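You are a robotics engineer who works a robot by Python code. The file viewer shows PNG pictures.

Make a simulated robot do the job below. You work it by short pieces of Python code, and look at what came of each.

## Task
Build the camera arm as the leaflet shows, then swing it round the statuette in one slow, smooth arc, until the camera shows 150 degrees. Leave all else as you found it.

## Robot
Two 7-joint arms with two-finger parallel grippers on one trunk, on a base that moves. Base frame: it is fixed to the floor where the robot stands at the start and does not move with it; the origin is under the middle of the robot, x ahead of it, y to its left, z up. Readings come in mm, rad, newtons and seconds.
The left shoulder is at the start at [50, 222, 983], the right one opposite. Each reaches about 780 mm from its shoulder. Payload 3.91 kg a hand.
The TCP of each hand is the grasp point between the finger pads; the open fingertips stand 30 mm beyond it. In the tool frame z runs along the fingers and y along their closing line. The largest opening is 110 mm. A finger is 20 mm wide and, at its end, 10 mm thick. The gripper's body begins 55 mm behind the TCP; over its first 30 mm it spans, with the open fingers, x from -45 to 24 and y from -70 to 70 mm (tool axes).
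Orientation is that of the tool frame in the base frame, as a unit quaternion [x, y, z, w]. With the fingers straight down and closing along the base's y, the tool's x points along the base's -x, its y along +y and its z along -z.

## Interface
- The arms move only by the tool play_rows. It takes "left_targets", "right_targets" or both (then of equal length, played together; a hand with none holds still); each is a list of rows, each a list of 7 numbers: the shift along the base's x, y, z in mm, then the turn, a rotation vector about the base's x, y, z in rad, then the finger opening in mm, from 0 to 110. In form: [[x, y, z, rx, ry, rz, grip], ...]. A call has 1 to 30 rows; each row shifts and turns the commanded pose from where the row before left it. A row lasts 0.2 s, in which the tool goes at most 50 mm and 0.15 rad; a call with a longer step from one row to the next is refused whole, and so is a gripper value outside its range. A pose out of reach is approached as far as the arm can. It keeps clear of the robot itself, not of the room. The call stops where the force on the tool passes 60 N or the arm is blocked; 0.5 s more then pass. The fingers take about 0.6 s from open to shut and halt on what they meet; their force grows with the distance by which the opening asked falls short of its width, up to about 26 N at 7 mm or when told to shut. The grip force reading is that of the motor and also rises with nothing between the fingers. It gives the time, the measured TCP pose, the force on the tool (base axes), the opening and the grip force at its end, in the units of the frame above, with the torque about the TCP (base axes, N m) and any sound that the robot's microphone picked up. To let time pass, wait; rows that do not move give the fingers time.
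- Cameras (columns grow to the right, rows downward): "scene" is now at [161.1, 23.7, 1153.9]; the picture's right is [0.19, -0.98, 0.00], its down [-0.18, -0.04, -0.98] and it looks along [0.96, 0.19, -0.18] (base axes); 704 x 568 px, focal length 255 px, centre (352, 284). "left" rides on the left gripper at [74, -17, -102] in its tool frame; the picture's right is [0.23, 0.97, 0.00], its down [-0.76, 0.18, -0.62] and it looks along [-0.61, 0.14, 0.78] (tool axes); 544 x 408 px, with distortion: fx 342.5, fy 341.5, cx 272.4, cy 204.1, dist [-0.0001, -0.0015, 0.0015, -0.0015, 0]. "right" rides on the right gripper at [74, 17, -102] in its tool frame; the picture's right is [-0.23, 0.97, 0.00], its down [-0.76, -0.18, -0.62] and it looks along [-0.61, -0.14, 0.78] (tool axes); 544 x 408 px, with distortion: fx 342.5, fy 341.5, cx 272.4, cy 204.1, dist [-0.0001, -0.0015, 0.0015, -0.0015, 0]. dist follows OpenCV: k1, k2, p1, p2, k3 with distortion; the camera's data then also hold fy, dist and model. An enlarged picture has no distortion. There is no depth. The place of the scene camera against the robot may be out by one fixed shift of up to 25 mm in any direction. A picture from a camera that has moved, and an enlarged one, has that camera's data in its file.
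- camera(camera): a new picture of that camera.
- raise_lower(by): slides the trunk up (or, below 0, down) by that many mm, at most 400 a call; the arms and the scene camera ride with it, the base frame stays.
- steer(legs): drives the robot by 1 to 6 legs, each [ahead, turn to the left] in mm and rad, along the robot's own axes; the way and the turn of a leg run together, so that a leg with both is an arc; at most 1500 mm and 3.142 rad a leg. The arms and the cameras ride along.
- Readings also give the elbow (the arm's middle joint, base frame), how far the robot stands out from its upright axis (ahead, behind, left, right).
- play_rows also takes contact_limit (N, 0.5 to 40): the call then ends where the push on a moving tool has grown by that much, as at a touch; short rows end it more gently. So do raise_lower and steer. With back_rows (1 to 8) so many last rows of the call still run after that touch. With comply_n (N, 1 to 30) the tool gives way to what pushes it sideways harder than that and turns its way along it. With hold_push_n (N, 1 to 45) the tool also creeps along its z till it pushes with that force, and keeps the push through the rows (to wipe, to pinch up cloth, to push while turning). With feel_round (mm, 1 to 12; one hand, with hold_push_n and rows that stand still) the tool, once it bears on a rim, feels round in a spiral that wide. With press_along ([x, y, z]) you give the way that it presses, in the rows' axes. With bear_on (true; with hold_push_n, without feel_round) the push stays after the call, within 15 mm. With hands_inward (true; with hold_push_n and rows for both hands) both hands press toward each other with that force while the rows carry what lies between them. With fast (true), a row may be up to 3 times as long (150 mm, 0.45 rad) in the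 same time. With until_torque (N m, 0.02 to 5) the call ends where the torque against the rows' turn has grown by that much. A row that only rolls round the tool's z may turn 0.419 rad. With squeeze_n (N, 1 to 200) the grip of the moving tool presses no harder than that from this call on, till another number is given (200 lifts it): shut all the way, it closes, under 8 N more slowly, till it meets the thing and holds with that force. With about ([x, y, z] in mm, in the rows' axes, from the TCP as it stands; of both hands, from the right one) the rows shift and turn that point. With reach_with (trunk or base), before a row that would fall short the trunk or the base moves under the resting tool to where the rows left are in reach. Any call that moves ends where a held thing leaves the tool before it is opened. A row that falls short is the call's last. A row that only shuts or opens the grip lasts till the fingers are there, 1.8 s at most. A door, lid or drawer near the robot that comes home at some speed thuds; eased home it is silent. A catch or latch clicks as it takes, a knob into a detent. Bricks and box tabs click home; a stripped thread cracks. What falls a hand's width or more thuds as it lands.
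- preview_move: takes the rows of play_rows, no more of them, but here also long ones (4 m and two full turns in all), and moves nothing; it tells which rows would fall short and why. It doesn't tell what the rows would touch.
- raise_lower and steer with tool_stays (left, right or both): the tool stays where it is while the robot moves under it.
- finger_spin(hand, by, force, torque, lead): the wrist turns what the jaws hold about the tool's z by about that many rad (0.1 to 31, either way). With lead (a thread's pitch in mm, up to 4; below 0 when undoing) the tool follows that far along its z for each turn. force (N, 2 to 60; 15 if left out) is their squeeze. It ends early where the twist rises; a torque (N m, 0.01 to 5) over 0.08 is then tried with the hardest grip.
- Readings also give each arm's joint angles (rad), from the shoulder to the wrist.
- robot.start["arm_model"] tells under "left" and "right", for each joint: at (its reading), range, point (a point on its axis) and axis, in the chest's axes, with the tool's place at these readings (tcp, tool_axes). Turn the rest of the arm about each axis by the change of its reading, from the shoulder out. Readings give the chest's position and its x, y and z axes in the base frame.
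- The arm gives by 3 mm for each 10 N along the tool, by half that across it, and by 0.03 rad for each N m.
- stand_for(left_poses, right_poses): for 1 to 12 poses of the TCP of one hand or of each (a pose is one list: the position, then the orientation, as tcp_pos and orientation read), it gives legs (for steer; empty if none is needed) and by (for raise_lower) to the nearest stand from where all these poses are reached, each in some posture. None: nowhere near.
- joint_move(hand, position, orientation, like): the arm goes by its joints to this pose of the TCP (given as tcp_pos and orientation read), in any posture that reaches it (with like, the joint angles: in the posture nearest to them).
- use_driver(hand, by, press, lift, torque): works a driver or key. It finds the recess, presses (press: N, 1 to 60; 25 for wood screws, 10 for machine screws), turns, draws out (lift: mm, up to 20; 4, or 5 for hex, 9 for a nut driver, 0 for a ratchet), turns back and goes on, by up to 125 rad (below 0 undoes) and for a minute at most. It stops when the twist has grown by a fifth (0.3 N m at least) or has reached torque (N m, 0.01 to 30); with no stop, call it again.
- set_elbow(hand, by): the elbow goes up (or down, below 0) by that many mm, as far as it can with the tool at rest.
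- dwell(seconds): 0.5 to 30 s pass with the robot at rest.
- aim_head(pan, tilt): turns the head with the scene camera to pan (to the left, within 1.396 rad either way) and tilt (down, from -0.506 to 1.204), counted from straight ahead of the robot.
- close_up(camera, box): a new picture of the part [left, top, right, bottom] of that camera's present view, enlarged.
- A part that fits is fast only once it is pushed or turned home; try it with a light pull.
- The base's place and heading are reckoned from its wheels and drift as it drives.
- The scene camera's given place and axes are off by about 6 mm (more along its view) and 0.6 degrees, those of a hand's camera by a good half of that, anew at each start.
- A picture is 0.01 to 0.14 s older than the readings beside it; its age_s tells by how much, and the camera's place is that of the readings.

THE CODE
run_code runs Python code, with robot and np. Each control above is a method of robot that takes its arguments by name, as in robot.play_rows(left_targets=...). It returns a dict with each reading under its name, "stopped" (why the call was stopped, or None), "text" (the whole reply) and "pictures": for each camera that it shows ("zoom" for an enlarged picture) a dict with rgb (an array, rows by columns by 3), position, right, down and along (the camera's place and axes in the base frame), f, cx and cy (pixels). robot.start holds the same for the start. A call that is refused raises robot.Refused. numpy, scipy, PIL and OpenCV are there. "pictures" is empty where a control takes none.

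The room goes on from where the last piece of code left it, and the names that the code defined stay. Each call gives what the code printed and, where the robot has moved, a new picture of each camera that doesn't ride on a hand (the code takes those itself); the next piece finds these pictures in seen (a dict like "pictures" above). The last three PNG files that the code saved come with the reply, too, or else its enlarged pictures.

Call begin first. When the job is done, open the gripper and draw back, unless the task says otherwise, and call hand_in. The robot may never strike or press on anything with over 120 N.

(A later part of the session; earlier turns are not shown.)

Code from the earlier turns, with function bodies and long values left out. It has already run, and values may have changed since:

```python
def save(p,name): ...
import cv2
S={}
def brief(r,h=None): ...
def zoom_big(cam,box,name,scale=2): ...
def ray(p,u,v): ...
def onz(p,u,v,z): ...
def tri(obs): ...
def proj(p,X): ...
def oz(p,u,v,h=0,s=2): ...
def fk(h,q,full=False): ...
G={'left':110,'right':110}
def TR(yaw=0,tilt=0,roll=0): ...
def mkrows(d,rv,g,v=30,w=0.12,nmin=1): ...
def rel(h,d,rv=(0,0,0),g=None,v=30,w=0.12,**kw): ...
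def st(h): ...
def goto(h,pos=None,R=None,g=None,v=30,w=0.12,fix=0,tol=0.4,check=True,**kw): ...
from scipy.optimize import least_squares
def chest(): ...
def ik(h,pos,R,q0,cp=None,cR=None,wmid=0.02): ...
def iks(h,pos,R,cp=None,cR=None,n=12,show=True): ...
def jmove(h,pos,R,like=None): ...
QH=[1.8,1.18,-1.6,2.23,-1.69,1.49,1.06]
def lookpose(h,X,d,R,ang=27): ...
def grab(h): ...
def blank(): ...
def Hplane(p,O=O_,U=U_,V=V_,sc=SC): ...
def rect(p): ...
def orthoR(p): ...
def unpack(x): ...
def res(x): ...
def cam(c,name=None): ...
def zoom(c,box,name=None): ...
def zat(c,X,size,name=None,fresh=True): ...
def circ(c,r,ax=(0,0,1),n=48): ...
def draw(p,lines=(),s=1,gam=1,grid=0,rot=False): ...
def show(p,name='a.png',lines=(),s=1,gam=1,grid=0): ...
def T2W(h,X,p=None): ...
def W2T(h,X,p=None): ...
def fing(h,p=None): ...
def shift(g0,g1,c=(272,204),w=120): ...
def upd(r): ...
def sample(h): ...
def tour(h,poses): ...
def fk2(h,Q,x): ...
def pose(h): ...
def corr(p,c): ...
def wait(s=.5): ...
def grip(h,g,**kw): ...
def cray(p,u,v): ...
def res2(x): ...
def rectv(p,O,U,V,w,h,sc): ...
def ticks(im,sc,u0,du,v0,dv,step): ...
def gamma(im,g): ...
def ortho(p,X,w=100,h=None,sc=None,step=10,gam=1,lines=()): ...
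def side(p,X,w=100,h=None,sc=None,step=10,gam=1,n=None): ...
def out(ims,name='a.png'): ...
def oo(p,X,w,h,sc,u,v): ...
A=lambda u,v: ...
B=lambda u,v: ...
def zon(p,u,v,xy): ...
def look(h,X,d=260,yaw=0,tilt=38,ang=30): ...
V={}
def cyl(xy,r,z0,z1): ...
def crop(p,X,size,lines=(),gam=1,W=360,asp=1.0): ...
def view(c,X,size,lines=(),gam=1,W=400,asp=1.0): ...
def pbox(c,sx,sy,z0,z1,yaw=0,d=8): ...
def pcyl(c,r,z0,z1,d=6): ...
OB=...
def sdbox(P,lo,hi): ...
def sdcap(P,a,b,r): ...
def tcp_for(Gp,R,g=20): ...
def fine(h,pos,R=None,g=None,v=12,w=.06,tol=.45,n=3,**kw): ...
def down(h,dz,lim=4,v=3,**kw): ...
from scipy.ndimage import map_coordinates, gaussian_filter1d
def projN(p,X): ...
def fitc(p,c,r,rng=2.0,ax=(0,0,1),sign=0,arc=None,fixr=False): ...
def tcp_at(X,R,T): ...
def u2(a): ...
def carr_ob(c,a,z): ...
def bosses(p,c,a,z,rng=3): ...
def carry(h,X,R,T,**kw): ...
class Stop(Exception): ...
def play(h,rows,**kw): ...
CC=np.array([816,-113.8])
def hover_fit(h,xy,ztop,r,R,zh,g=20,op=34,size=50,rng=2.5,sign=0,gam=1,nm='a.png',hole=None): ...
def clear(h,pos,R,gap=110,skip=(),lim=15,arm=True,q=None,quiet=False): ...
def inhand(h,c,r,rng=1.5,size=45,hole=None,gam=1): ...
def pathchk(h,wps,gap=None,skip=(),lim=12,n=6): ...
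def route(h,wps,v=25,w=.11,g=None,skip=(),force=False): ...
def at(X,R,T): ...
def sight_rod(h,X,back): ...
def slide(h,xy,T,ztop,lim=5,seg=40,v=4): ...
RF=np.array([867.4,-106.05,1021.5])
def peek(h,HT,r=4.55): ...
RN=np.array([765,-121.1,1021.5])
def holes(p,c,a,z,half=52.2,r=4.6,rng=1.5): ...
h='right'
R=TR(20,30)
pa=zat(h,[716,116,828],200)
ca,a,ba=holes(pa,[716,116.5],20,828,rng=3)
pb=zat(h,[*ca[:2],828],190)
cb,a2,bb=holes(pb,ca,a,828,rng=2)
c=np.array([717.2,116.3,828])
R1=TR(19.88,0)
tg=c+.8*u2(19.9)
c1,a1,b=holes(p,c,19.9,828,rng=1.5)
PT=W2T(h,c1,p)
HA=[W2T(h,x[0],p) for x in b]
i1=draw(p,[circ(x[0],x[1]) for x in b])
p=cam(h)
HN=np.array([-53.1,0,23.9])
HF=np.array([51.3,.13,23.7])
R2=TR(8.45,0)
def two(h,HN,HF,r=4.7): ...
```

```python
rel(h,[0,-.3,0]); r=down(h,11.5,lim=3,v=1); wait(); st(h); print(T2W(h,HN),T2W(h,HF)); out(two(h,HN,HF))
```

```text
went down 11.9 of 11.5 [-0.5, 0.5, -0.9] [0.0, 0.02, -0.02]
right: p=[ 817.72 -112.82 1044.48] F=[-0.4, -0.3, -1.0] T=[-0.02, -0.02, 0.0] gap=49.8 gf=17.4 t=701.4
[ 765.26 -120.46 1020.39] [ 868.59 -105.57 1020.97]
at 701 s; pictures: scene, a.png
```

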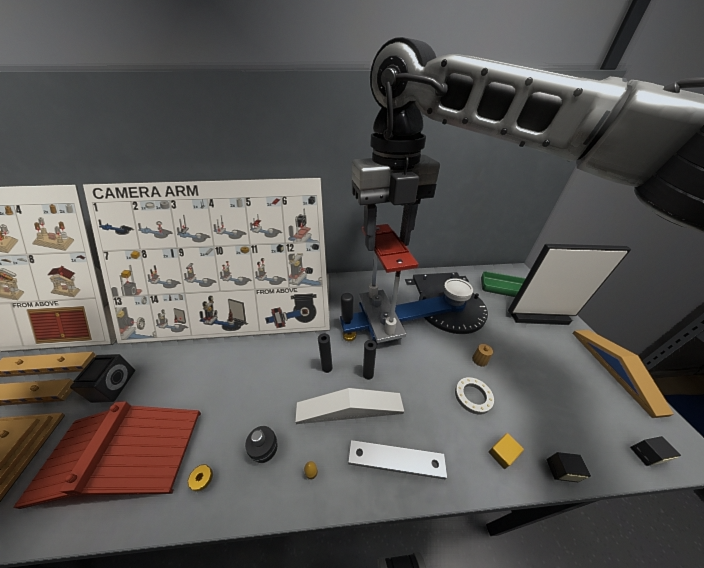

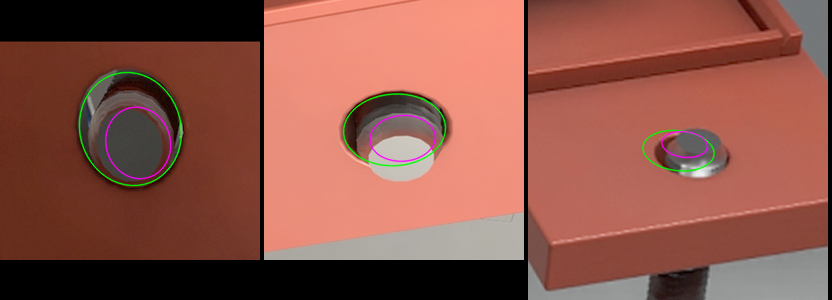

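```python
def wiggle(h,press=1.5,rad=.7,yaw=0.0):
    rows=[[0,0,-press/3,0,0,0,G[h]]]*3; prev=np.zeros(3)
    for k in range(1,21):
        a=k*2*np.pi/8; rr=rad*min(1,k/8,(20-k)/4); q=np.array([rr*np.cos(a),rr*np.sin(a),yaw*np.sin(a*1.5)*min(1,(20-k)/4)]); d=q-prev; prev=q
        rows.append([d[0],d[1],0,0,0,d[2],G[h]])
    return play(h,rows+[[0,0,0,0,0,0,G[h]]])
def past_step(h,T,zgoal,lim=4,yaw=0.0,tries=3):
    for i in range(tries+1):
        dz=T2W(h,T)[2]-zgoal
        if dz<1: return True
        r=down(h,dz,lim=lim,v=1.5); print('   at',T2W(h,T))
        if not r['stopped']: return True
        if i<tries: wiggle(h,rad=.7+.3*i,yaw=yaw); print('   wiggled',T2W(h,T),S[h+'_wrist_force'])
    return False
rel(h,[-.4,-.5,0]); ok=past_step(h,HN,988,yaw=.004); print(ok); st(h)
if ok:
    ok=slide(h,RN,HN,950,lim=5); sa=view('scene',[790,-115,1010],170,gam=.6,W=500)[0]; out(sa)
```

```text
went down 34.6 of 32.4 [0.2, 0.2, -1.4] [-0.03, 0.01, 0.0]
   at [ 764.51 -121.62  985.87]
True
right: p=[ 817.   -113.98 1009.88] F=[0.2, 0.2, -1.4] T=[-0.03, 0.01, 0.0] gap=49.8 gf=17.2 t=706.5
   [ 765.21 -120.63  950.93] [-0.6, -0.4, -0.4] [-0.04, -0.02, 0.02]
at 709 s; pictures: scene, a.png
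```

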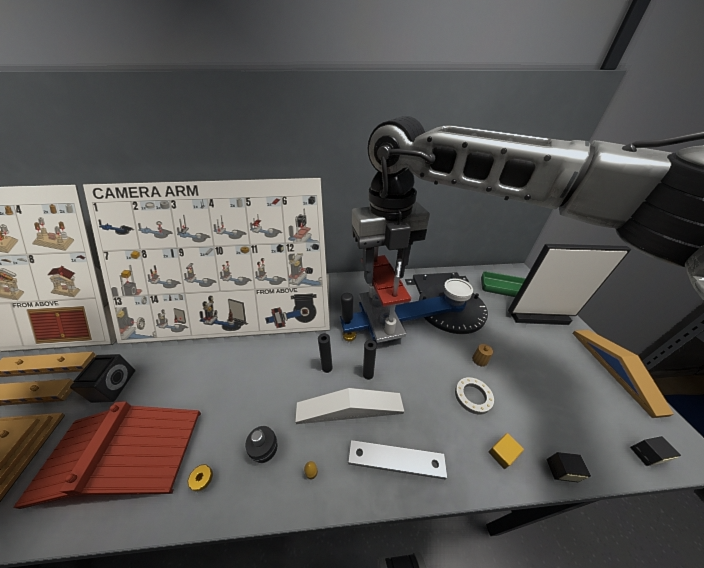

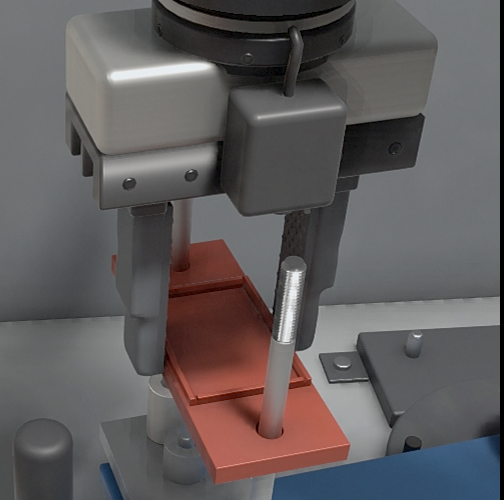

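```python
ok=slide(h,RN,HN,905,lim=4,seg=25,v=2.5); print(ok)
if ok:
    r=down(h,14,lim=4,v=1); wait(); print(T2W(h,HN),T2W(h,HF)); st(h)
    if T2W(h,HN)[2]<899:
        grip(h,62); rel(h,R2.apply([0,1,0])); 
        for k in range(3):
            r=rel(h,[0,0,45],v=5,contact_limit=4)
            if r['stopped']: break
        st(h); OB['red']=pbox(CC,132,49,887,898,8.5)
        if not r['stopped']:
            rel(h,[0,0,25]); route(h,[(np.array([790,-150,1100]),TR(8,32))],g=90); wait()
            p=zat(h,[816,-113,896],170); V['redon']=p; out([ortho(p,[816,-113,895],90,150,4,gam=.8),view('scene',[816,-113,885],150,gam=.7,W=500)[0]])
```

```text
[ 764.1  -121.56  926.08] [-1.0, -0.9, -1.0] [0.0, -0.03, 0.01]
   [ 764.73 -121.36  904.84] [-0.1, 0.0, -1.7] [0.0, -0.01, -0.01]
True
STOP right stopped in row 14 (right hand): the force on the tool changed by as much as was asked; the commanded pose now lies on the row's line, as far along as 
  went down 10.5 of 14.0 [1.0, -0.4, 0.6] [0.0, 0.09, -0.02]
[ 765.21 -121.06  894.44] [ 868.54 -106.15  894.81]
right: p=[ 817.72 -113.41  918.42] F=[-1.0, -0.4, 0.1] T=[-0.02, 0.1, 0.01] gap=49.8 gf=17.7 t=717.4
right: p=[ 818.11 -113.59 1053.45] F=[0.2, 0.2, 0.0] T=[0.01, 0.0, 0.0] gap=61.6 gf=0.0 t=724.9
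at 728 s; pictures: scene, a.png
```

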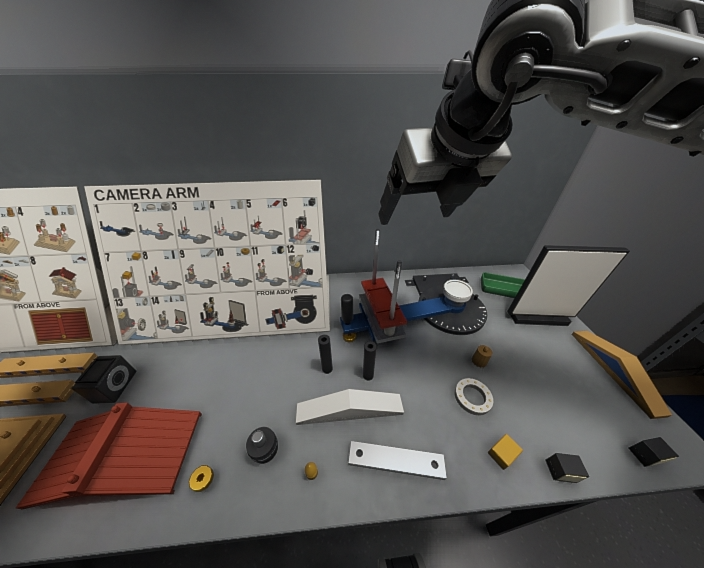

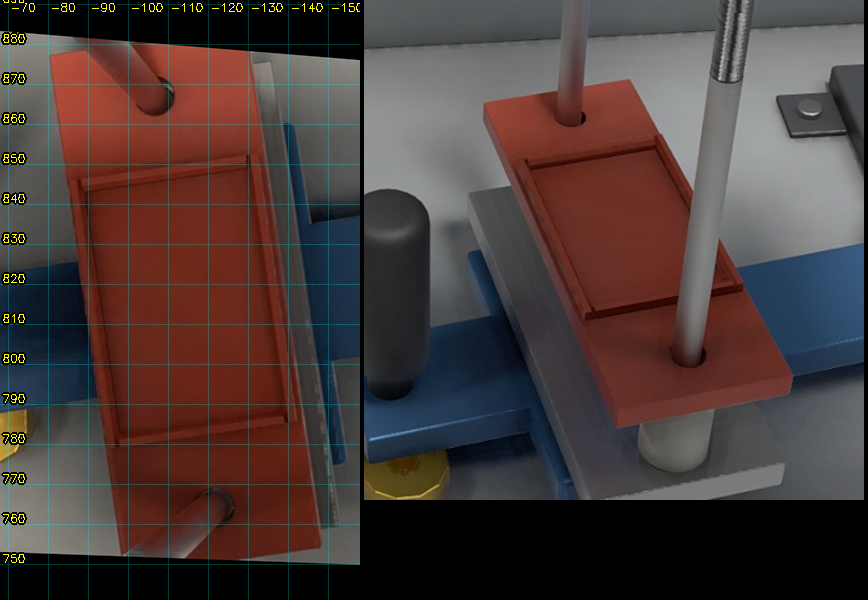

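```python
route(h,[(np.array([700,-380,1130]),TR(0,15))])
h='left'; R=TR(-4,28); route(h,[(lookpose(h,[716,372,880],230,R,29),R)],g=110); wait()
pa=zat(h,[716,372,870],120); i1=ortho(pa,[716,372,875],70,90,5,gam=.6)
R=TR(-50,55); route(h,[(np.array([715,440,1030]),TR(-30,45)),(lookpose(h,[716,385,850],240,R,20),R)]); wait(); print(S['left_joint angles'])
pb=zat(h,[716,380,850],130); upd(robot.aim_head(pan=0.7,tilt=0.75)); wait(); sa=zat('scene',[716,372,850],120)
out([i1,draw(pb,gam=.6)],'a.png'); show(sa,'b.png',gam=.6)
```

```text
[1.492, 1.775, -1.871, 1.592, -0.49, 0.951, -1.618]
at 738 s; pictures: scene, a.png, b.png
```

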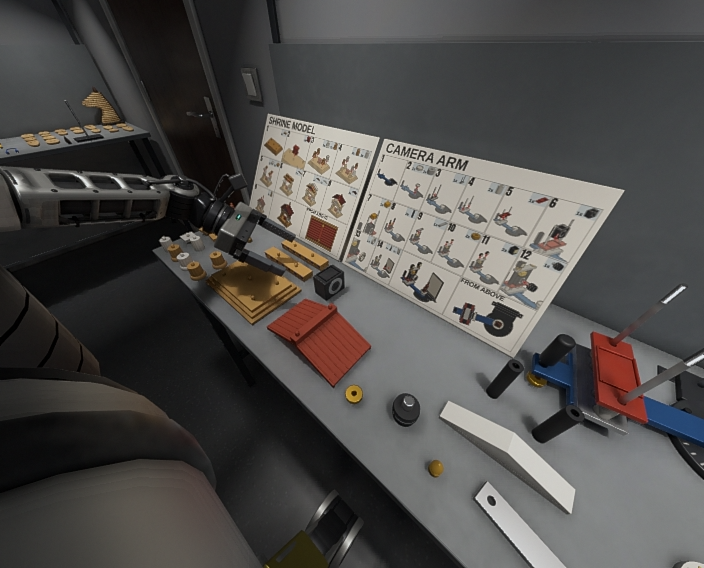

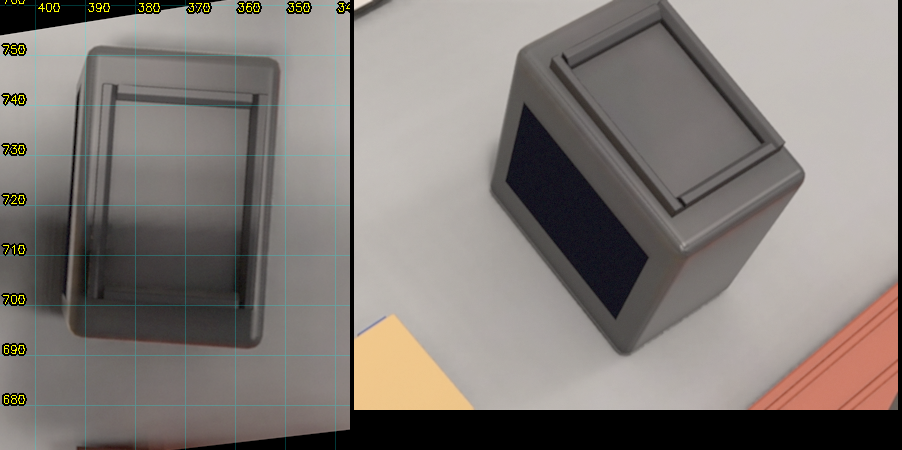

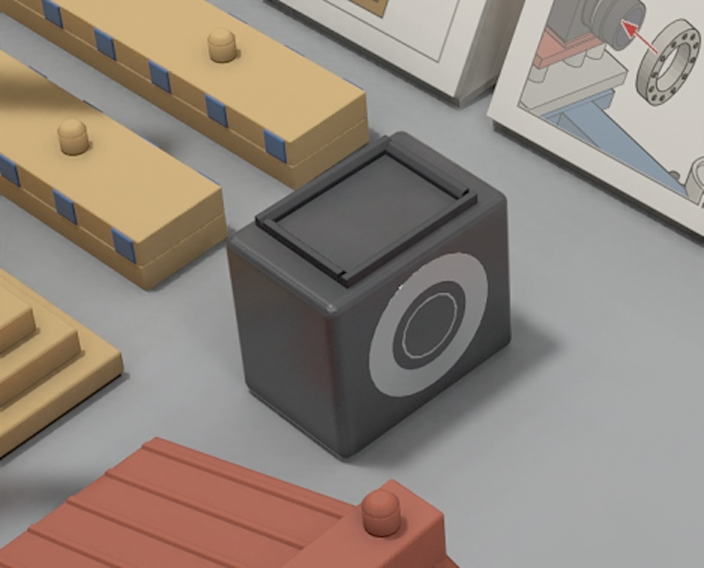

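```python
A=lambda u,v:oo(pa,[716,372,875],70,90,5,u,v)
for n,o in [('far+y',[A(103,84),(pb,199,60)]),('near+y',[A(89,299),(pb,319,211)]),('near-y',[A(254,311),(pb,431,143)]),('far+y s',[A(103,84),(sa,386,136)]),('near-y s',[A(254,311),(sa,346,279)])]: print(n,*tri(o))
n_=u2(-93.3); cb_=np.array([721.5,371.8,0])
o,d=ray(sa,429,325); s=((cb_+19.3*n_-o)@n_)/(d@n_); print('bore',o+s*d); f=fitc(sa,o+s*d,18,ax=n_,rng=2); print(f,fitc(sa,f[0],8.5,ax=n_,rng=1))
print('bottom corner',onz(sa,344,459,820),onz(pb,272,355,820))
```

```text
far+y [743.88 386.31 875.75] [0.28, 0.28]
near+y [701.37 389.3  875.48] [0.15, 0.15]
near-y [698.86 356.39 876.01] [0.02, 0.02]
far+y s [743.8  386.69 875.47] [0.43, 0.43]
near-y s [698.52 356.73 876.19] [0.47, 0.47]
bore [720.09 352.55 847.91]
(array([720.17, 352.54, 847.95]), np.float64(20.378384929560255), 0.725) (array([720.24, 352.54, 847.76]), np.float64(8.331263628797165), 0.8833333333333333)
bottom corner [691.64 356.87 820.  ] [693.6  390.38 820.  ]
at 738 s; pictures: none, as the robot has not moved
```

```python
BC=np.array([721.4,371.9,875.7]); R1=TR(-93.3,45); gp=np.r_[BC[:2],855]-4*u2(-93.3)
clear(h,tcp_for(gp,R1,24),R1,68,skip=['camera'])
R2=TR(-81.5,45); clear(h,tcp_for(np.r_[816.3,-113.6,855+75]-4*u2(-81.5),R2,24),R2,64,q=QH)
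route(h,[(tcp_for(gp+[0,20,70],R1,24),R1)],g=70); print(fine(h,tcp_for(gp+[0,0,35],R1,24),R1,n=2)); print(S['left_joint angles'])
def rectl(c,a,L,W): 
    u=u2(a); v=u2(a+90); return np.array([np.array(c)+s*L/2*u+t*W/2*v for s,t in((1,1),(1,-1),(-1,-1),(-1,1),(1,1))])
def fitr(p,c,a,L,W,rng=1.5,sign=0,ret=False,sides=(0,1,2,3),free=True):
    "fit a level rectangle; returns centre, heading, L, W"
    img=np.log(cv2.GaussianBlur(p['rgb'].astype(np.float32),(0,0),1.0)+15); c=np.array(c,float); L0,W0=L,W
    for rg in(rng,.8,.5):
        u=u2(a); v=u2(a+90); s=np.arange(-rg,rg+.01,.04); E=[]
        for k,(nn,tt,dn,dt) in enumerate(((u,v,L,W),(v,-u,W,L),(-u,-v,L,W),(-v,u,W,L))):
            if k not in sides: continue
            t=np.linspace(-.38,.38,30)*dt; X=c+nn*dn/2+t[:,None,None]*tt+s[None,:,None]*nn; uv=projN(p,X)
            gs=np.stack([gaussian_filter1d(map_coordinates(img[...,j],[uv[...,1],uv[...,0]],order=1,mode='nearest'),3,axis=1,order=1,mode='nearest') for j in range(3)])
            gm=np.sqrt((gs**2).sum(0)) if sign==0 else np.maximum(sign*gs.sum(0),0); i=gm.argmax(1)
            E+=[(nn@u,nn@v,ti,k%2,s[ii]) for ti,ii in zip(t,i) if 0<ii<len(s)-1]
        E=np.array(E); f=lambda x:np.r_[E[:,0]*x[0]+E[:,1]*x[1]-E[:,2]*x[2]/50+np.where(E[:,3]==0,x[3],x[4])/2-E[:,4],x[3:]*(.05 if free else 30)]
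        sol=least_squares(f,np.zeros(5),loss='soft_l1',f_scale=.15); x=least_squares(f,sol.x,loss='cauchy',f_scale=.12).x
        c=c+x[0]*u+x[1]*v; a+=np.degrees(x[2]/50); L+=x[3]; W+=x[4]
    print('  rect',c,'%.2f %.2f x %.2f  inl %.2f'%(a,L,W,(abs(f(x))<.15).sum()/(30*len(sides)))); return c,a,L,W
p=zat(h,BC,110); rb=fitr(p,BC,-3.3,45,33); 
pk=fitr(V['redon'],[816.3,-113.6,897.3],8.6,62.5,41.5)
out([crop(p,BC,80,[rectl(*rb)],gam=.6)[0],crop(V['redon'],pk[0],90,[rectl(*pk)],gam=.6)[0]])
```

```text
clear left [723. 393. 872.] [(4, 'roof', 'f+')]  q=[ 1.21  1.24 -1.55  1.22 -0.77  1.39 -1.87] ikerr=0.00
clear left [813. -93. 947.] [(5, 'rodF', 'F-'), (5, 'rodN', 'F+')]  q=[ 1.33  0.26 -1.42  1.35 -1.49  0.88 -0.47] ikerr=0.00
(array([-0.89, -0.85, -0.05]), array([ 0.17,  0.03, -0.04]))
[1.464, 1.278, -1.782, 1.262, -0.707, 1.408, -1.847]
  rect [721.84 372.03 875.7 ] -3.85 43.14 x 34.84  inl 0.99
  rect [ 815.78 -113.84  897.3 ] 8.26 63.51 x 43.45  inl 1.02
at 742 s; pictures: scene, a.png
```

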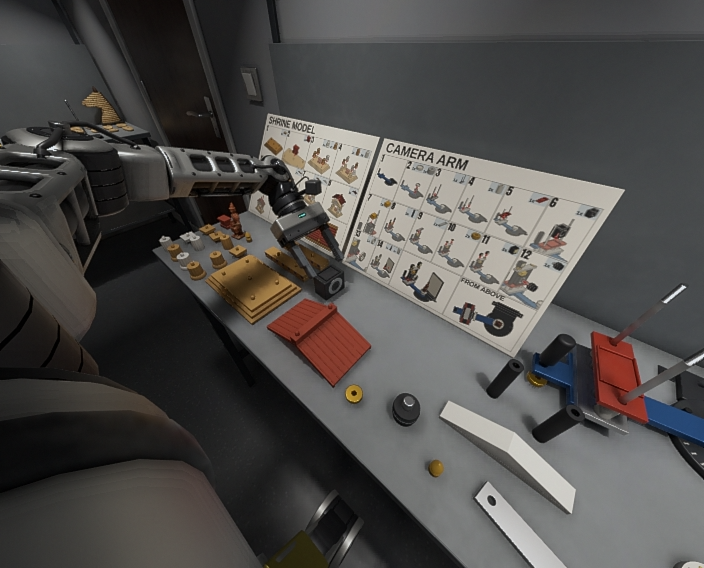

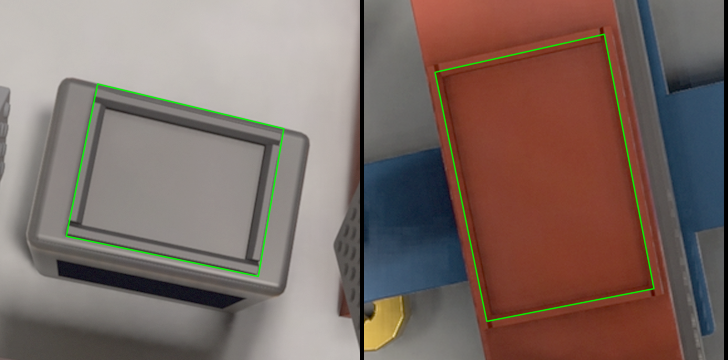

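```python
BC=rb[0]; R1=TR(rb[1]-90,45); gp=np.r_[BC[:2],856]-4*u2(rb[1]-90); grip(h,66)
print(fine(h,tcp_for(gp,R1,24),R1,v=3,n=3,contact_limit=3)); st(h)
grip(h,0,squeeze_n=200); wait(); st(h); del OB['camera']
p=zat(h,BC,100); rb=fitr(p,BC,rb[1],43.1,34.8); BT=W2T(h,rb[0],p); dA=rb[1]-p['tool'][h][1].as_euler('zxy')[0]*0; print(BT)
def heading(R): x=R.apply([0,1,0]); return np.degrees(np.arctan2(x[1],x[0]))+90
dA=rb[1]-heading(p['tool'][h][1]); print('angle to hand',dA)
rel(h,[0,0,8],v=2); wait(1); print(S['left_mean force']); rel(h,[0,0,25],v=8); wait()
p=zat(h,T2W(h,BT),100); rb=fitr(p,T2W(h,BT,p),rb[1],43.1,34.8); print(W2T(h,rb[0],p)); blank()
```

```text
(array([-1.7 ,  0.99,  0.22]), array([-0.15, -0.26,  0.32]))
left: p=[724.95 391.96 872.75] F=[0.5, 0.5, 0.6] T=[-0.03, -0.01, -0.01] gap=65.6 gf=0.1 t=747.2
left: p=[724.45 392.92 872.83] F=[1.1, 1.1, -0.3] T=[-0.03, 0.0, -0.03] gap=59.9 gf=26.3 t=748.7
  rect [722.13 372.26 875.7 ] -4.07 41.77 x 34.59  inl 1.02
[17.21  0.98 12.48]
angle to hand -269.8836912951368
[-0.22, 0.05, -1.84]
  rect [720.87 370.01 907.32] -4.04 41.78 x 34.59  inl 1.00
[17.21  0.99 12.48]
at 753 s; pictures: scene, n.png
```

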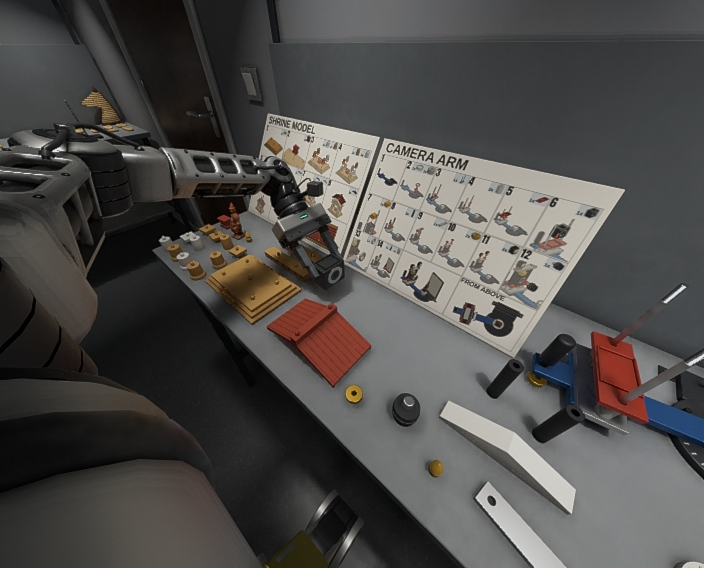

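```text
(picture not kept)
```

```python
BT=np.array([17.2,.3,12.5]); R2=TR(-81.65,45); PK=np.array([815.9,-113.8]); ah=u2(-81.65)
route(h,[at([760,250,1000],TR(-85,45),BT),at(np.r_[PK,995]-130*ah,R2,BT)],v=18); fine(h,tcp_at(np.r_[PK,990]-68*ah,R2,BT),R2,n=2,v=10); print(S['left_joint angles'])
upd(robot.aim_head(pan=-0.1,tilt=0.7)); wait()
p=zat(h,[*PK,897],150); pk=fitr(p,[*PK,897.3],8.3,63.5,43.5,rng=1.5)
out([draw(p,[rectl(*pk),circ([*RN[:2],894.5],4),circ([*RF[:2],894.5],4)],gam=.7)])
```

```text
goto err left [-0.15 -3.04 -0.18] [ 0.08  0.15 -0.07]
[1.696, 0.476, -1.827, 1.545, -1.019, 0.677, -0.625]
  rect [ 816.06 -112.92  897.3 ] 8.10 63.82 x 42.07  inl 0.73
at 763 s; pictures: scene, a.png
```

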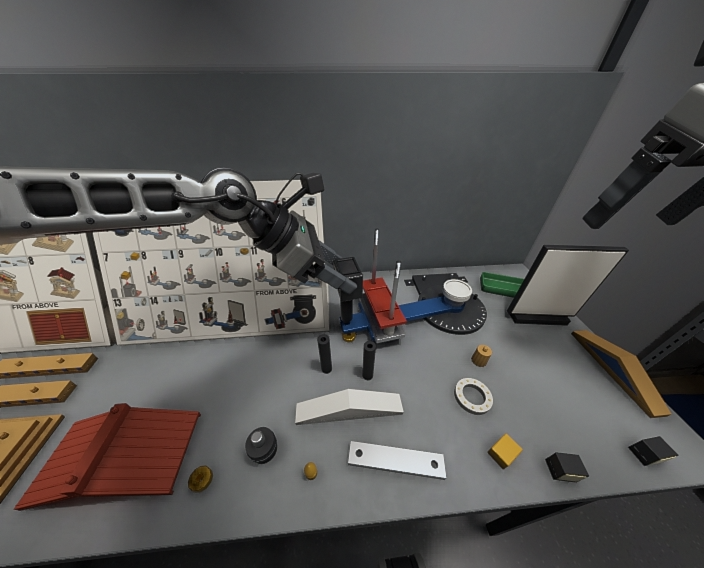

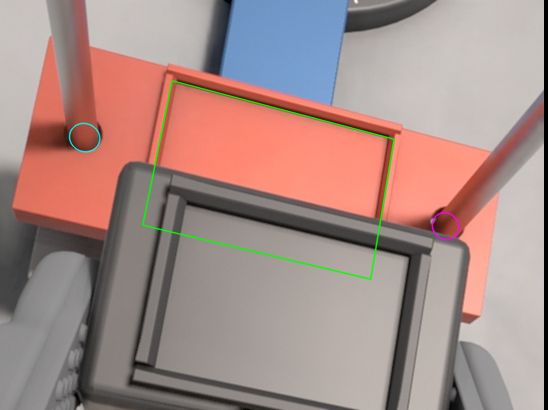

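```python
PK=np.array([816.1,-113.6]); R2=TR(-81.75,45)
fine(h,tcp_at(np.r_[PK,988],R2,BT),R2,n=1,v=6,contact_limit=4); print(fine(h,tcp_at(np.r_[PK,957],R2,BT),R2,n=4,v=5,tol=.4,contact_limit=4))
r=down(h,10,lim=4,v=.8); wait(); st(h); print(T2W(h,BT))
out(view('scene',[810,-113,915],120,gam=.6,W=560)[0])
```

```text
(array([ 0.65, -0.5 , -1.26]), array([-0.12,  0.34, -0.07]))
  >> heard: snap
  went down 7.8 of 10.0 [0.9, 0.6, 1.6] [-0.01, 0.2, -0.02]
left: p=[813.19 -92.77 947.1 ] F=[0.8, 0.0, 2.4] T=[-0.06, 0.12, 0.02] gap=59.9 gf=26.1 t=773.8
[ 815.95 -113.59  950.43]
at 774 s; pictures: scene, a.png
```

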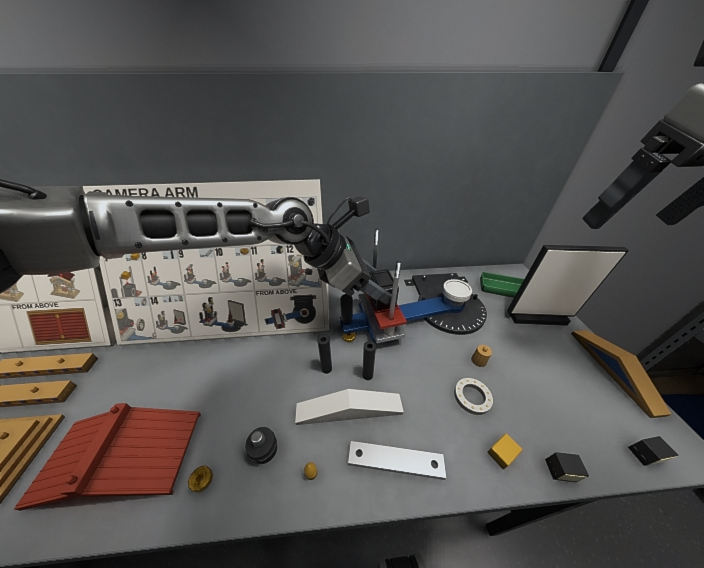

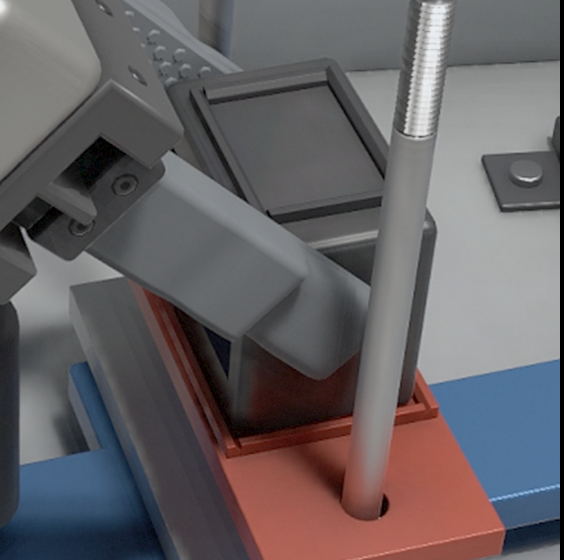

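```python
grip(h,65.5); rel(h,-25*ah+[0,0,25],v=5,contact_limit=4); rel(h,-50*ah+[0,0,50])
OB['cambody']=pbox(PK,60,39,894,950.5,8.3)
route(h,[(np.array([760,200,1050]),TR(-40,30)),(np.array([690,450,1090]),TR(0,15))],g=70)
r=upd(robot.raise_lower(by=75)); print(r['chest position'],r['robot x, y, heading'])
h='right'; R=TR(29,10); route(h,[(np.array([640,-280,1080]),TR(20,5)),(np.array([590,-230,960]),R)],g=70); wait(); print(S['right_joint angles'])
pa=zat(h,[557,-244,835],90); upd(robot.aim_head(pan=-0.9,tilt=1.0)); wait(); sa=zat('scene',[557,-244,830],90)
out([ortho(pa,[557,-244,839],70,70,5.5),crop(sa,[557,-244,830],70,W=380)[0]])
```

```text
goto err left [1.88 0.94 2.75] [-0.14 -0.27  0.35]
[302.6, 0.5, 1217.8] [301.5, 3.3, -0.005]
[1.342, 1.328, -1.684, 2.499, -1.988, 1.285, 0.721]
at 791 s; pictures: scene, a.png
```

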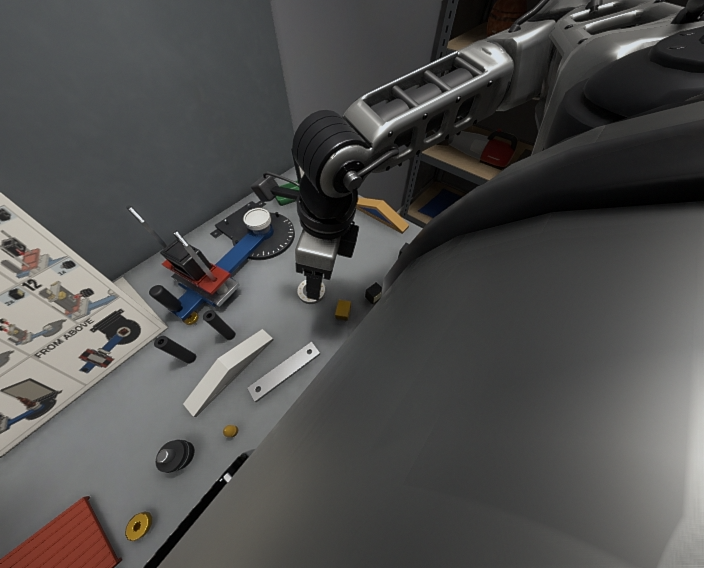

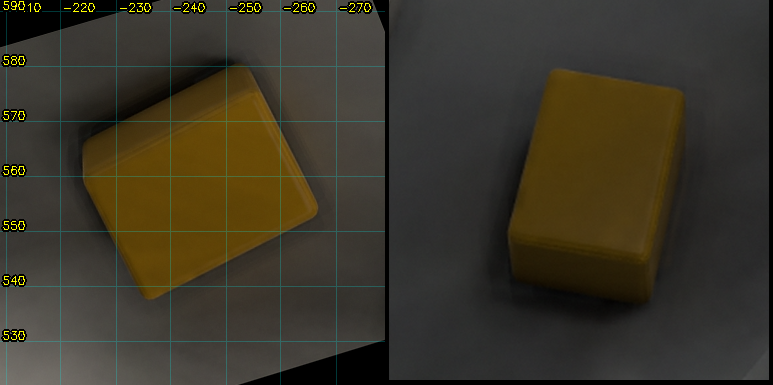

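```python
for z in(837,839,841):
    fitr(pa,[556.5,-245.3,z],116.5,35,25,rng=1.5); fitr(V['mid'],[556.5,-245,z],116.5,35,25,rng=2.5)
print(pa['position'],V['mid']['position']); 
ra=fitr(pa,[556.5,-245.3,839],116.5,35,25,rng=1.5)
out([crop(pa,ra[0],60,[rectl(*ra),rectl(ra[0]-[0,0,19],*ra[1:])],gam=.5)[0],crop(V['mid'],ra[0],60,[rectl(*ra),rectl(ra[0]-[0,0,19],*ra[1:])],gam=.7)[0],crop(sa,ra[0],60,[rectl(*ra),rectl(ra[0]-[0,0,19],*ra[1:])],gam=.5)[0]])
```

```text
rect [ 555.45 -246.1   837.  ] 117.25 36.48 x 24.99  inl 0.97
  rect [ 555.51 -243.84  837.  ] 117.20 35.82 x 25.82  inl 1.00
  rect [ 556.23 -245.89  839.  ] 117.24 36.17 x 24.77  inl 0.97
  rect [ 556.06 -244.27  839.  ] 117.19 35.61 x 25.68  inl 1.00
  rect [ 557.   -245.68  841.  ] 117.24 35.85 x 24.56  inl 0.97
  rect [ 556.6  -244.69  841.  ] 117.20 35.41 x 25.53  inl 1.00
[ 645.21 -221.91 1068.52] [ 653.29 -319.43 1194.86]
  rect [ 556.23 -245.89  839.  ] 117.24 36.17 x 24.77  inl 0.97
at 791 s; pictures: a.png
```

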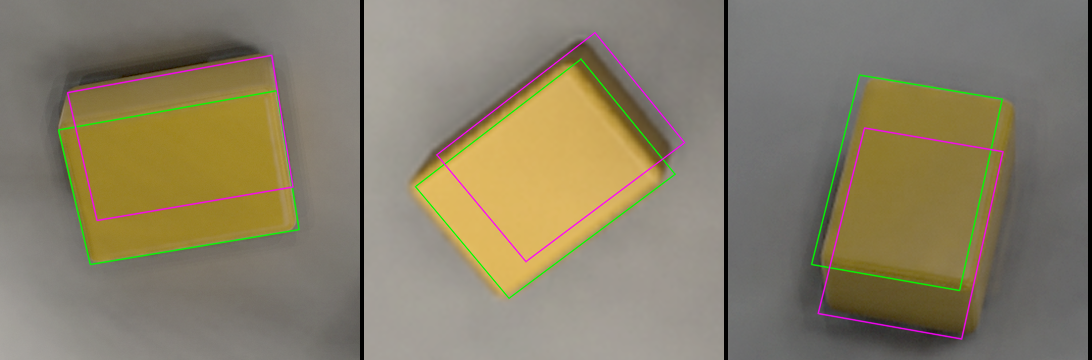

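```python
R1=TR(27.2,8); gp=np.array([556.5,-245.6,835]); clear(h,tcp_for(gp,R1,22),R1,50,skip=['batt'])
goto(h,tcp_for(gp+[0,0,30],R1,22),R1,g=50); print(fine(h,tcp_for(gp,R1,22),R1,v=4,n=3,contact_limit=3)); print(S['right_joint angles'])
grip(h,0,squeeze_n=18); wait(); st(h); del OB['batt']
p=zat(h,[556.5,-245.6,839],70); rb=fitr(p,[556.5,-245.6,839],117.2,36,25,rng=1.5,sides=(1,3),free=False); BT=W2T(h,rb[0],p); print(BT); BT[1]=0
i1=crop(p,rb[0],55,[rectl(*rb),rectl(rb[0]-[0,0,19],*rb[1:])],gam=.5)[0]
rel(h,[5,0,20],v=6); R2=TR(98.3,8); ah=u2(98.3)
route(h,[at([680,-250,980],TR(40,8),BT),at([800,-200,1040],TR(85,8),BT),at(np.r_[PK,1010]-35*ah,R2,BT)],v=25); fine(h,tcp_at(np.r_[PK,985]-30*ah,R2,BT),R2,n=2,v=10)
upd(robot.aim_head(pan=-0.2,tilt=0.8)); wait()
p=zat(h,[*PK,950],80); rk=fitr(p,[*PK,950.4],8.3,43.1,34.8,rng=1.5); out([i1,crop(p,rk[0],65,[rectl(*rk)],gam=.55)[0]])
```

```text
clear right [ 554. -247.  857.] [(6, 'table', 'f+')]  q=[ 0.68  1.31 -1.46  2.39 -2.39  1.15  0.75] ikerr=0.00
(array([-0.22, -0.45, -0.04]), array([-0.03, -0.15, -0.13]))
[1.047, 1.295, -1.845, 2.389, -2.388, 1.087, 0.829]
right: p=[ 553.51 -246.84  856.62] F=[0.6, -0.4, 0.5] T=[-0.01, 0.01, -0.05] gap=35.2 gf=16.6 t=796.6
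  rect [ 556.66 -246.62  839.  ] 117.13 36.00 x 25.00  inl 0.70
[ 0.07  1.13 17.9 ]
  goto err right [-1.8  -2.47  0.28] [-0.07  0.16  0.14]
  rect [ 816.53 -114.48  950.4 ] 8.63 43.02 x 34.61  inl 1.01
at 806 s; pictures: scene, a.png
```

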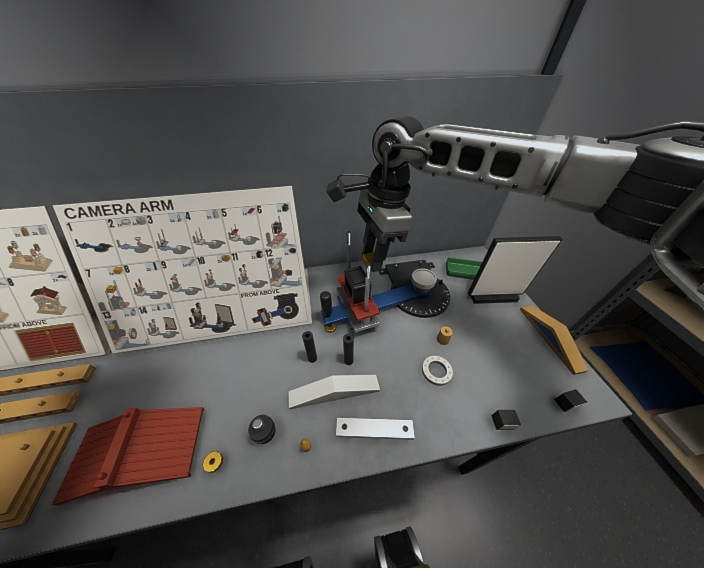

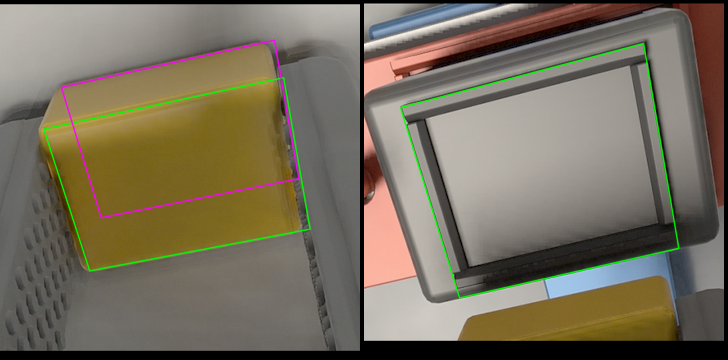

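```python
R2=TR(98.55,8); print(fine(h,tcp_at([816.45,-114.2,974],R2,BT),R2,n=4,v=6,tol=.35,contact_limit=4))
r=down(h,10,lim=4,v=.8); wait(); st(h); print(T2W(h,BT))
i1=view('scene',[816,-113,950],80,gam=.6,W=420)[0]; out([i1,view(h,[816,-113,955],70,gam=.6,W=420)[0]])
```

```text
(array([-0.17, -0.71, -0.84]), array([-0.16, -0.23,  0.29]))
  >> heard: snap
STOP right stopped in row 13 (right hand): the force on the tool changed by as much as was asked; the commanded pose now lies on the row's line, as far along as 
  went down 9.8 of 10.0 [0.4, 0.5, -0.5] [-0.02, 0.0, 0.03]
right: p=[ 816.51 -116.69  982.76] F=[0.7, -0.7, 0.5] T=[-0.01, -0.02, 0.04] gap=35.2 gf=16.7 t=814.7
[ 816.13 -114.19  965.04]
at 815 s; pictures: scene, a.png
```

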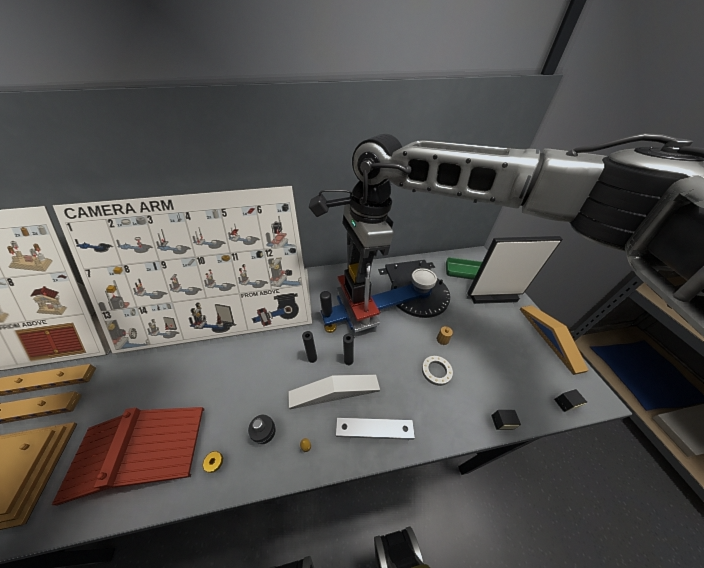

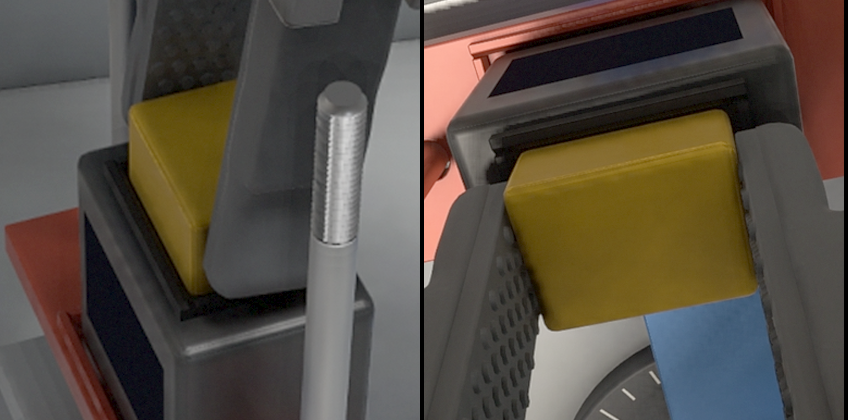

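```python
grip(h,46); rel(h,[0,0,25],v=6,contact_limit=4); rel(h,[0,0,75]); OB['cambody']=np.vstack([pbox(PK,60,40,894,950.5,8.4),pbox(PK,36,26,950,966,8.4)])
R1=TR(25,35); clear(h,tcp_for([698,-71,895],R1,20),R1,34,skip=['t2'])
route(h,[(np.array([720,-120,1085]),TR(45,25)),(tcp_for([698,-71,1010],R1,20),R1)],g=34)
c=hover_fit(h,[698,-71],907,10,R1,930,hole=4.6,gam=.5,nm=None); pa=zat(h,c,60)
sa=zat('scene',[*c[:2],865],130); 
ft=fitc(sa,c,10,rng=2.5); print(ft, tri([(pa,*proj(pa,c)),(sa,*proj(sa,ft[0]))]))
out([crop(pa,c,40,[circ(c,10),circ(c,4.6)],gam=.5,W=300)[0],crop(sa,[*c[:2],865],100,cyl(c,10,820,907),gam=.5)[0]])
```

```text
clear right [688. -76. 911.] []  q=[ 1.15  0.72 -1.75  2.21 -2.7   1.18  1.29] ikerr=0.00
  fit (array([697.62, -70.71, 907.  ]), np.float64(10.031511665831262), 1.0)
  hole (array([697.62, -70.38, 907.  ]), np.float64(4.853621189078867), 0.6)
(array([696.43, -70.44, 907.  ]), np.float64(10.794174553059774), 0.4166666666666667) (array([697.62, -70.57, 905.11]), [0.07, 0.07])
at 824 s; pictures: scene, a.png
```

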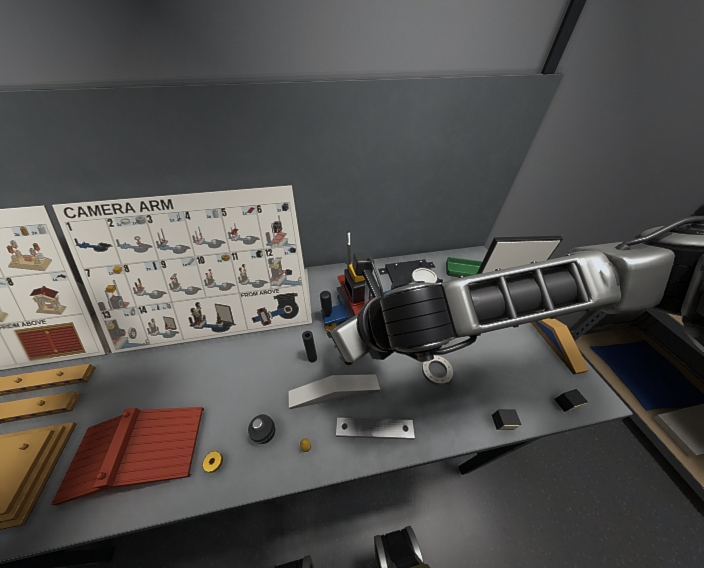

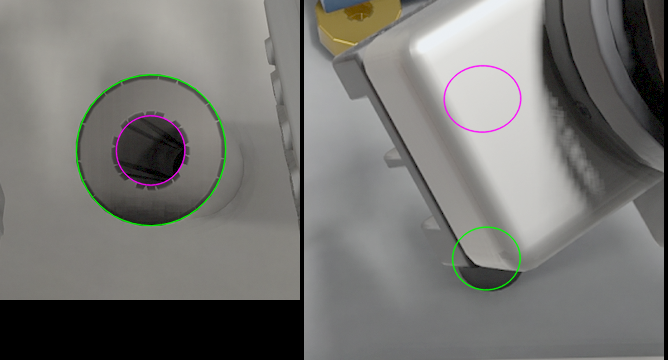

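```python
print(fine(h,tcp_for([*c[:2],896],R1,20),R1,v=5,n=3,contact_limit=3)); grip(h,0,squeeze_n=15); wait(); st(h); del OB['t2']
Rg=pose(h)[1]; HT,i1=inhand(h,[*c[:2],907],10,gam=.5); HB=HT+Rg.inv().apply([0,0,-87])
rel(h,[0,0,25],v=6); R2=TR(70,35)
route(h,[at([712,-85,1010],R1,HT),at([735,-130,1135],TR(40,35),HT),at(RF+[0,0,87+12]-34*u2(70),R2,HT)],v=20)
fine(h,tcp_at(RF+[0,0,87+4]-34*u2(70),R2,HT),R2,n=1); HT2,i2=inhand(h,T2W(h,HT),10,gam=.5); X,i3=sight_rod(h,RF,0)
sa=view('scene',T2W(h,HB)+[0,10,10],100,[circ(T2W(h,HB),10),circ(T2W(h,HT),10),circ(RF,3)],gam=.6,W=300,asp=1.6)[0]; out([i2,i3,sa])
```

```text
(array([ 0.5 , -0.64,  0.07]), array([-0.23,  0.13, -0.18]))
right: p=[686.74 -75.38 911.71] F=[0.0, 0.5, -0.2] T=[-0.02, -0.01, -0.06] gap=19.2 gf=15.0 t=829.8
  fit (array([697.17, -70.72, 907.  ]), np.float64(9.890531815955134), 0.5916666666666667) [ 6.5   0.23 10.35]
  fit (array([ 854.5 , -138.36, 1112.41]), np.float64(9.808084643910718), 0.6083333333333333) [ 6.42 -0.47 10.46]
  rod (array([ 868.05, -105.73, 1021.5 ]), np.float64(3.0352510694734147), 1.0)
at 837 s; pictures: scene, a.png
```

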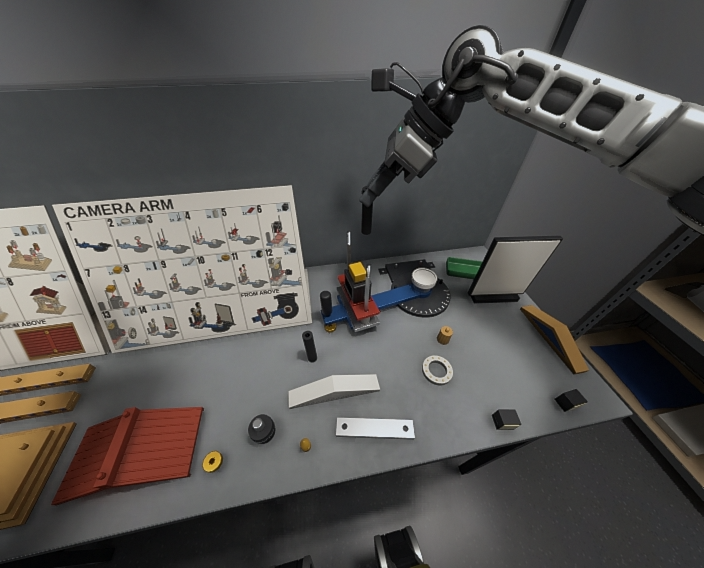

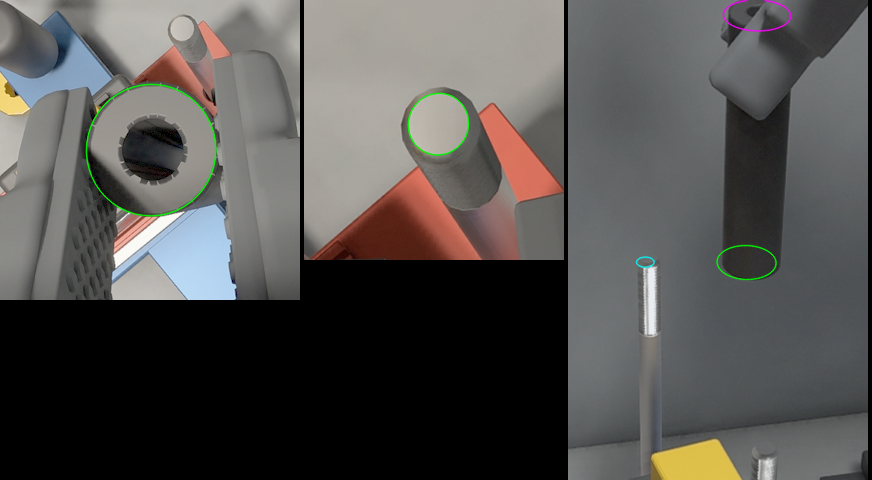

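```python
HT[1]=0; HB=HT+Rg.inv().apply([0,0,-87]); RF=np.array([867.9,-105.8,1021.5])
def thread(h,X,R,HT,HB,L,zend,yawback):
    print(fine(h,tcp_at(X+[0,0,3],R,HB),R,v=8,tol=.35,n=4))
    r=down(h,12,lim=3,v=1); print('  bottom at',T2W(h,HB))
    if r['stopped']: return False
    if not past_step(h,HB,980): return False
    if not slide(h,X,HB,zend+8,lim=5): return False
    r=down(h,12,lim=4,v=1); print('  bottom at',T2W(h,HB)); return T2W(h,HB)[2]<zend+2.5
ok=thread(h,RF,R2,HT,HB,87,894.5,70); print(ok)
if ok:
    grip(h,27); rel(h,-30*u2(70)+[0,0,15],v=6,contact_limit=4); rel(h,-20*u2(70)+[0,0,70]); OB['tubeF']=pcyl(RF,10,894,982)
out(view('scene',[816,-113,950],170,gam=.6,W=420)[0])
```

```text
(array([ 0.25, -1.58, -0.65]), array([-0.1 , -0.04, -0.03]))
  went down 12.5 of 12.0 [-0.4, -0.7, -0.4] [0.03, 0.0, -0.01]
  bottom at [ 868.05 -105.84 1012.67]
STOP right stopped in row 16 (right hand): the force on the tool changed by as much as was asked; the commanded pose now lies on the row's line, as far along as 
  went down 19.3 of 32.7 [-0.1, -0.9, 0.7] [0.01, -0.02, -0.01]
   at [ 866.95 -105.86  993.33]
   wiggled [ 866.86 -105.62  993.61] [0.2, 1.1, 2.7]
STOP right stopped in row 3 (right hand): the force on the tool changed by as much as was asked; the commanded pose now lies on the row's line, as far along as t
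  went down 0.4 of 13.6 [-1.1, 0.8, 0.4] [0.0, -0.04, 0.0]
   at [ 867.73 -106.18  993.2 ]
   wiggled [ 867.65 -105.05  991.28] [0.5, 0.0, 0.3]
  went down 10.5 of 11.3 [0.4, 2.0, 0.3] [0.1, -0.03, -0.01]
   at [ 867.73 -106.32  980.66]
   [ 868.25 -105.54  941.18] [-0.8, 0.7, -0.4] [0.01, 0.0, 0.02]
   [ 867.88 -105.69  901.08] [0.6, 0.7, 0.6] [0.01, -0.01, -0.02]
STOP right stopped in row 9 (right hand): the force on the tool changed by as much as was asked; the commanded pose now lies on the row's line, as far along as t
  went down 5.8 of 12.0 [-0.4, -0.3, -0.3] [0.03, -0.03, 0.01]
  bottom at [ 867.74 -105.15  895.3 ]
True
at 870 s; pictures: scene, a.png
```

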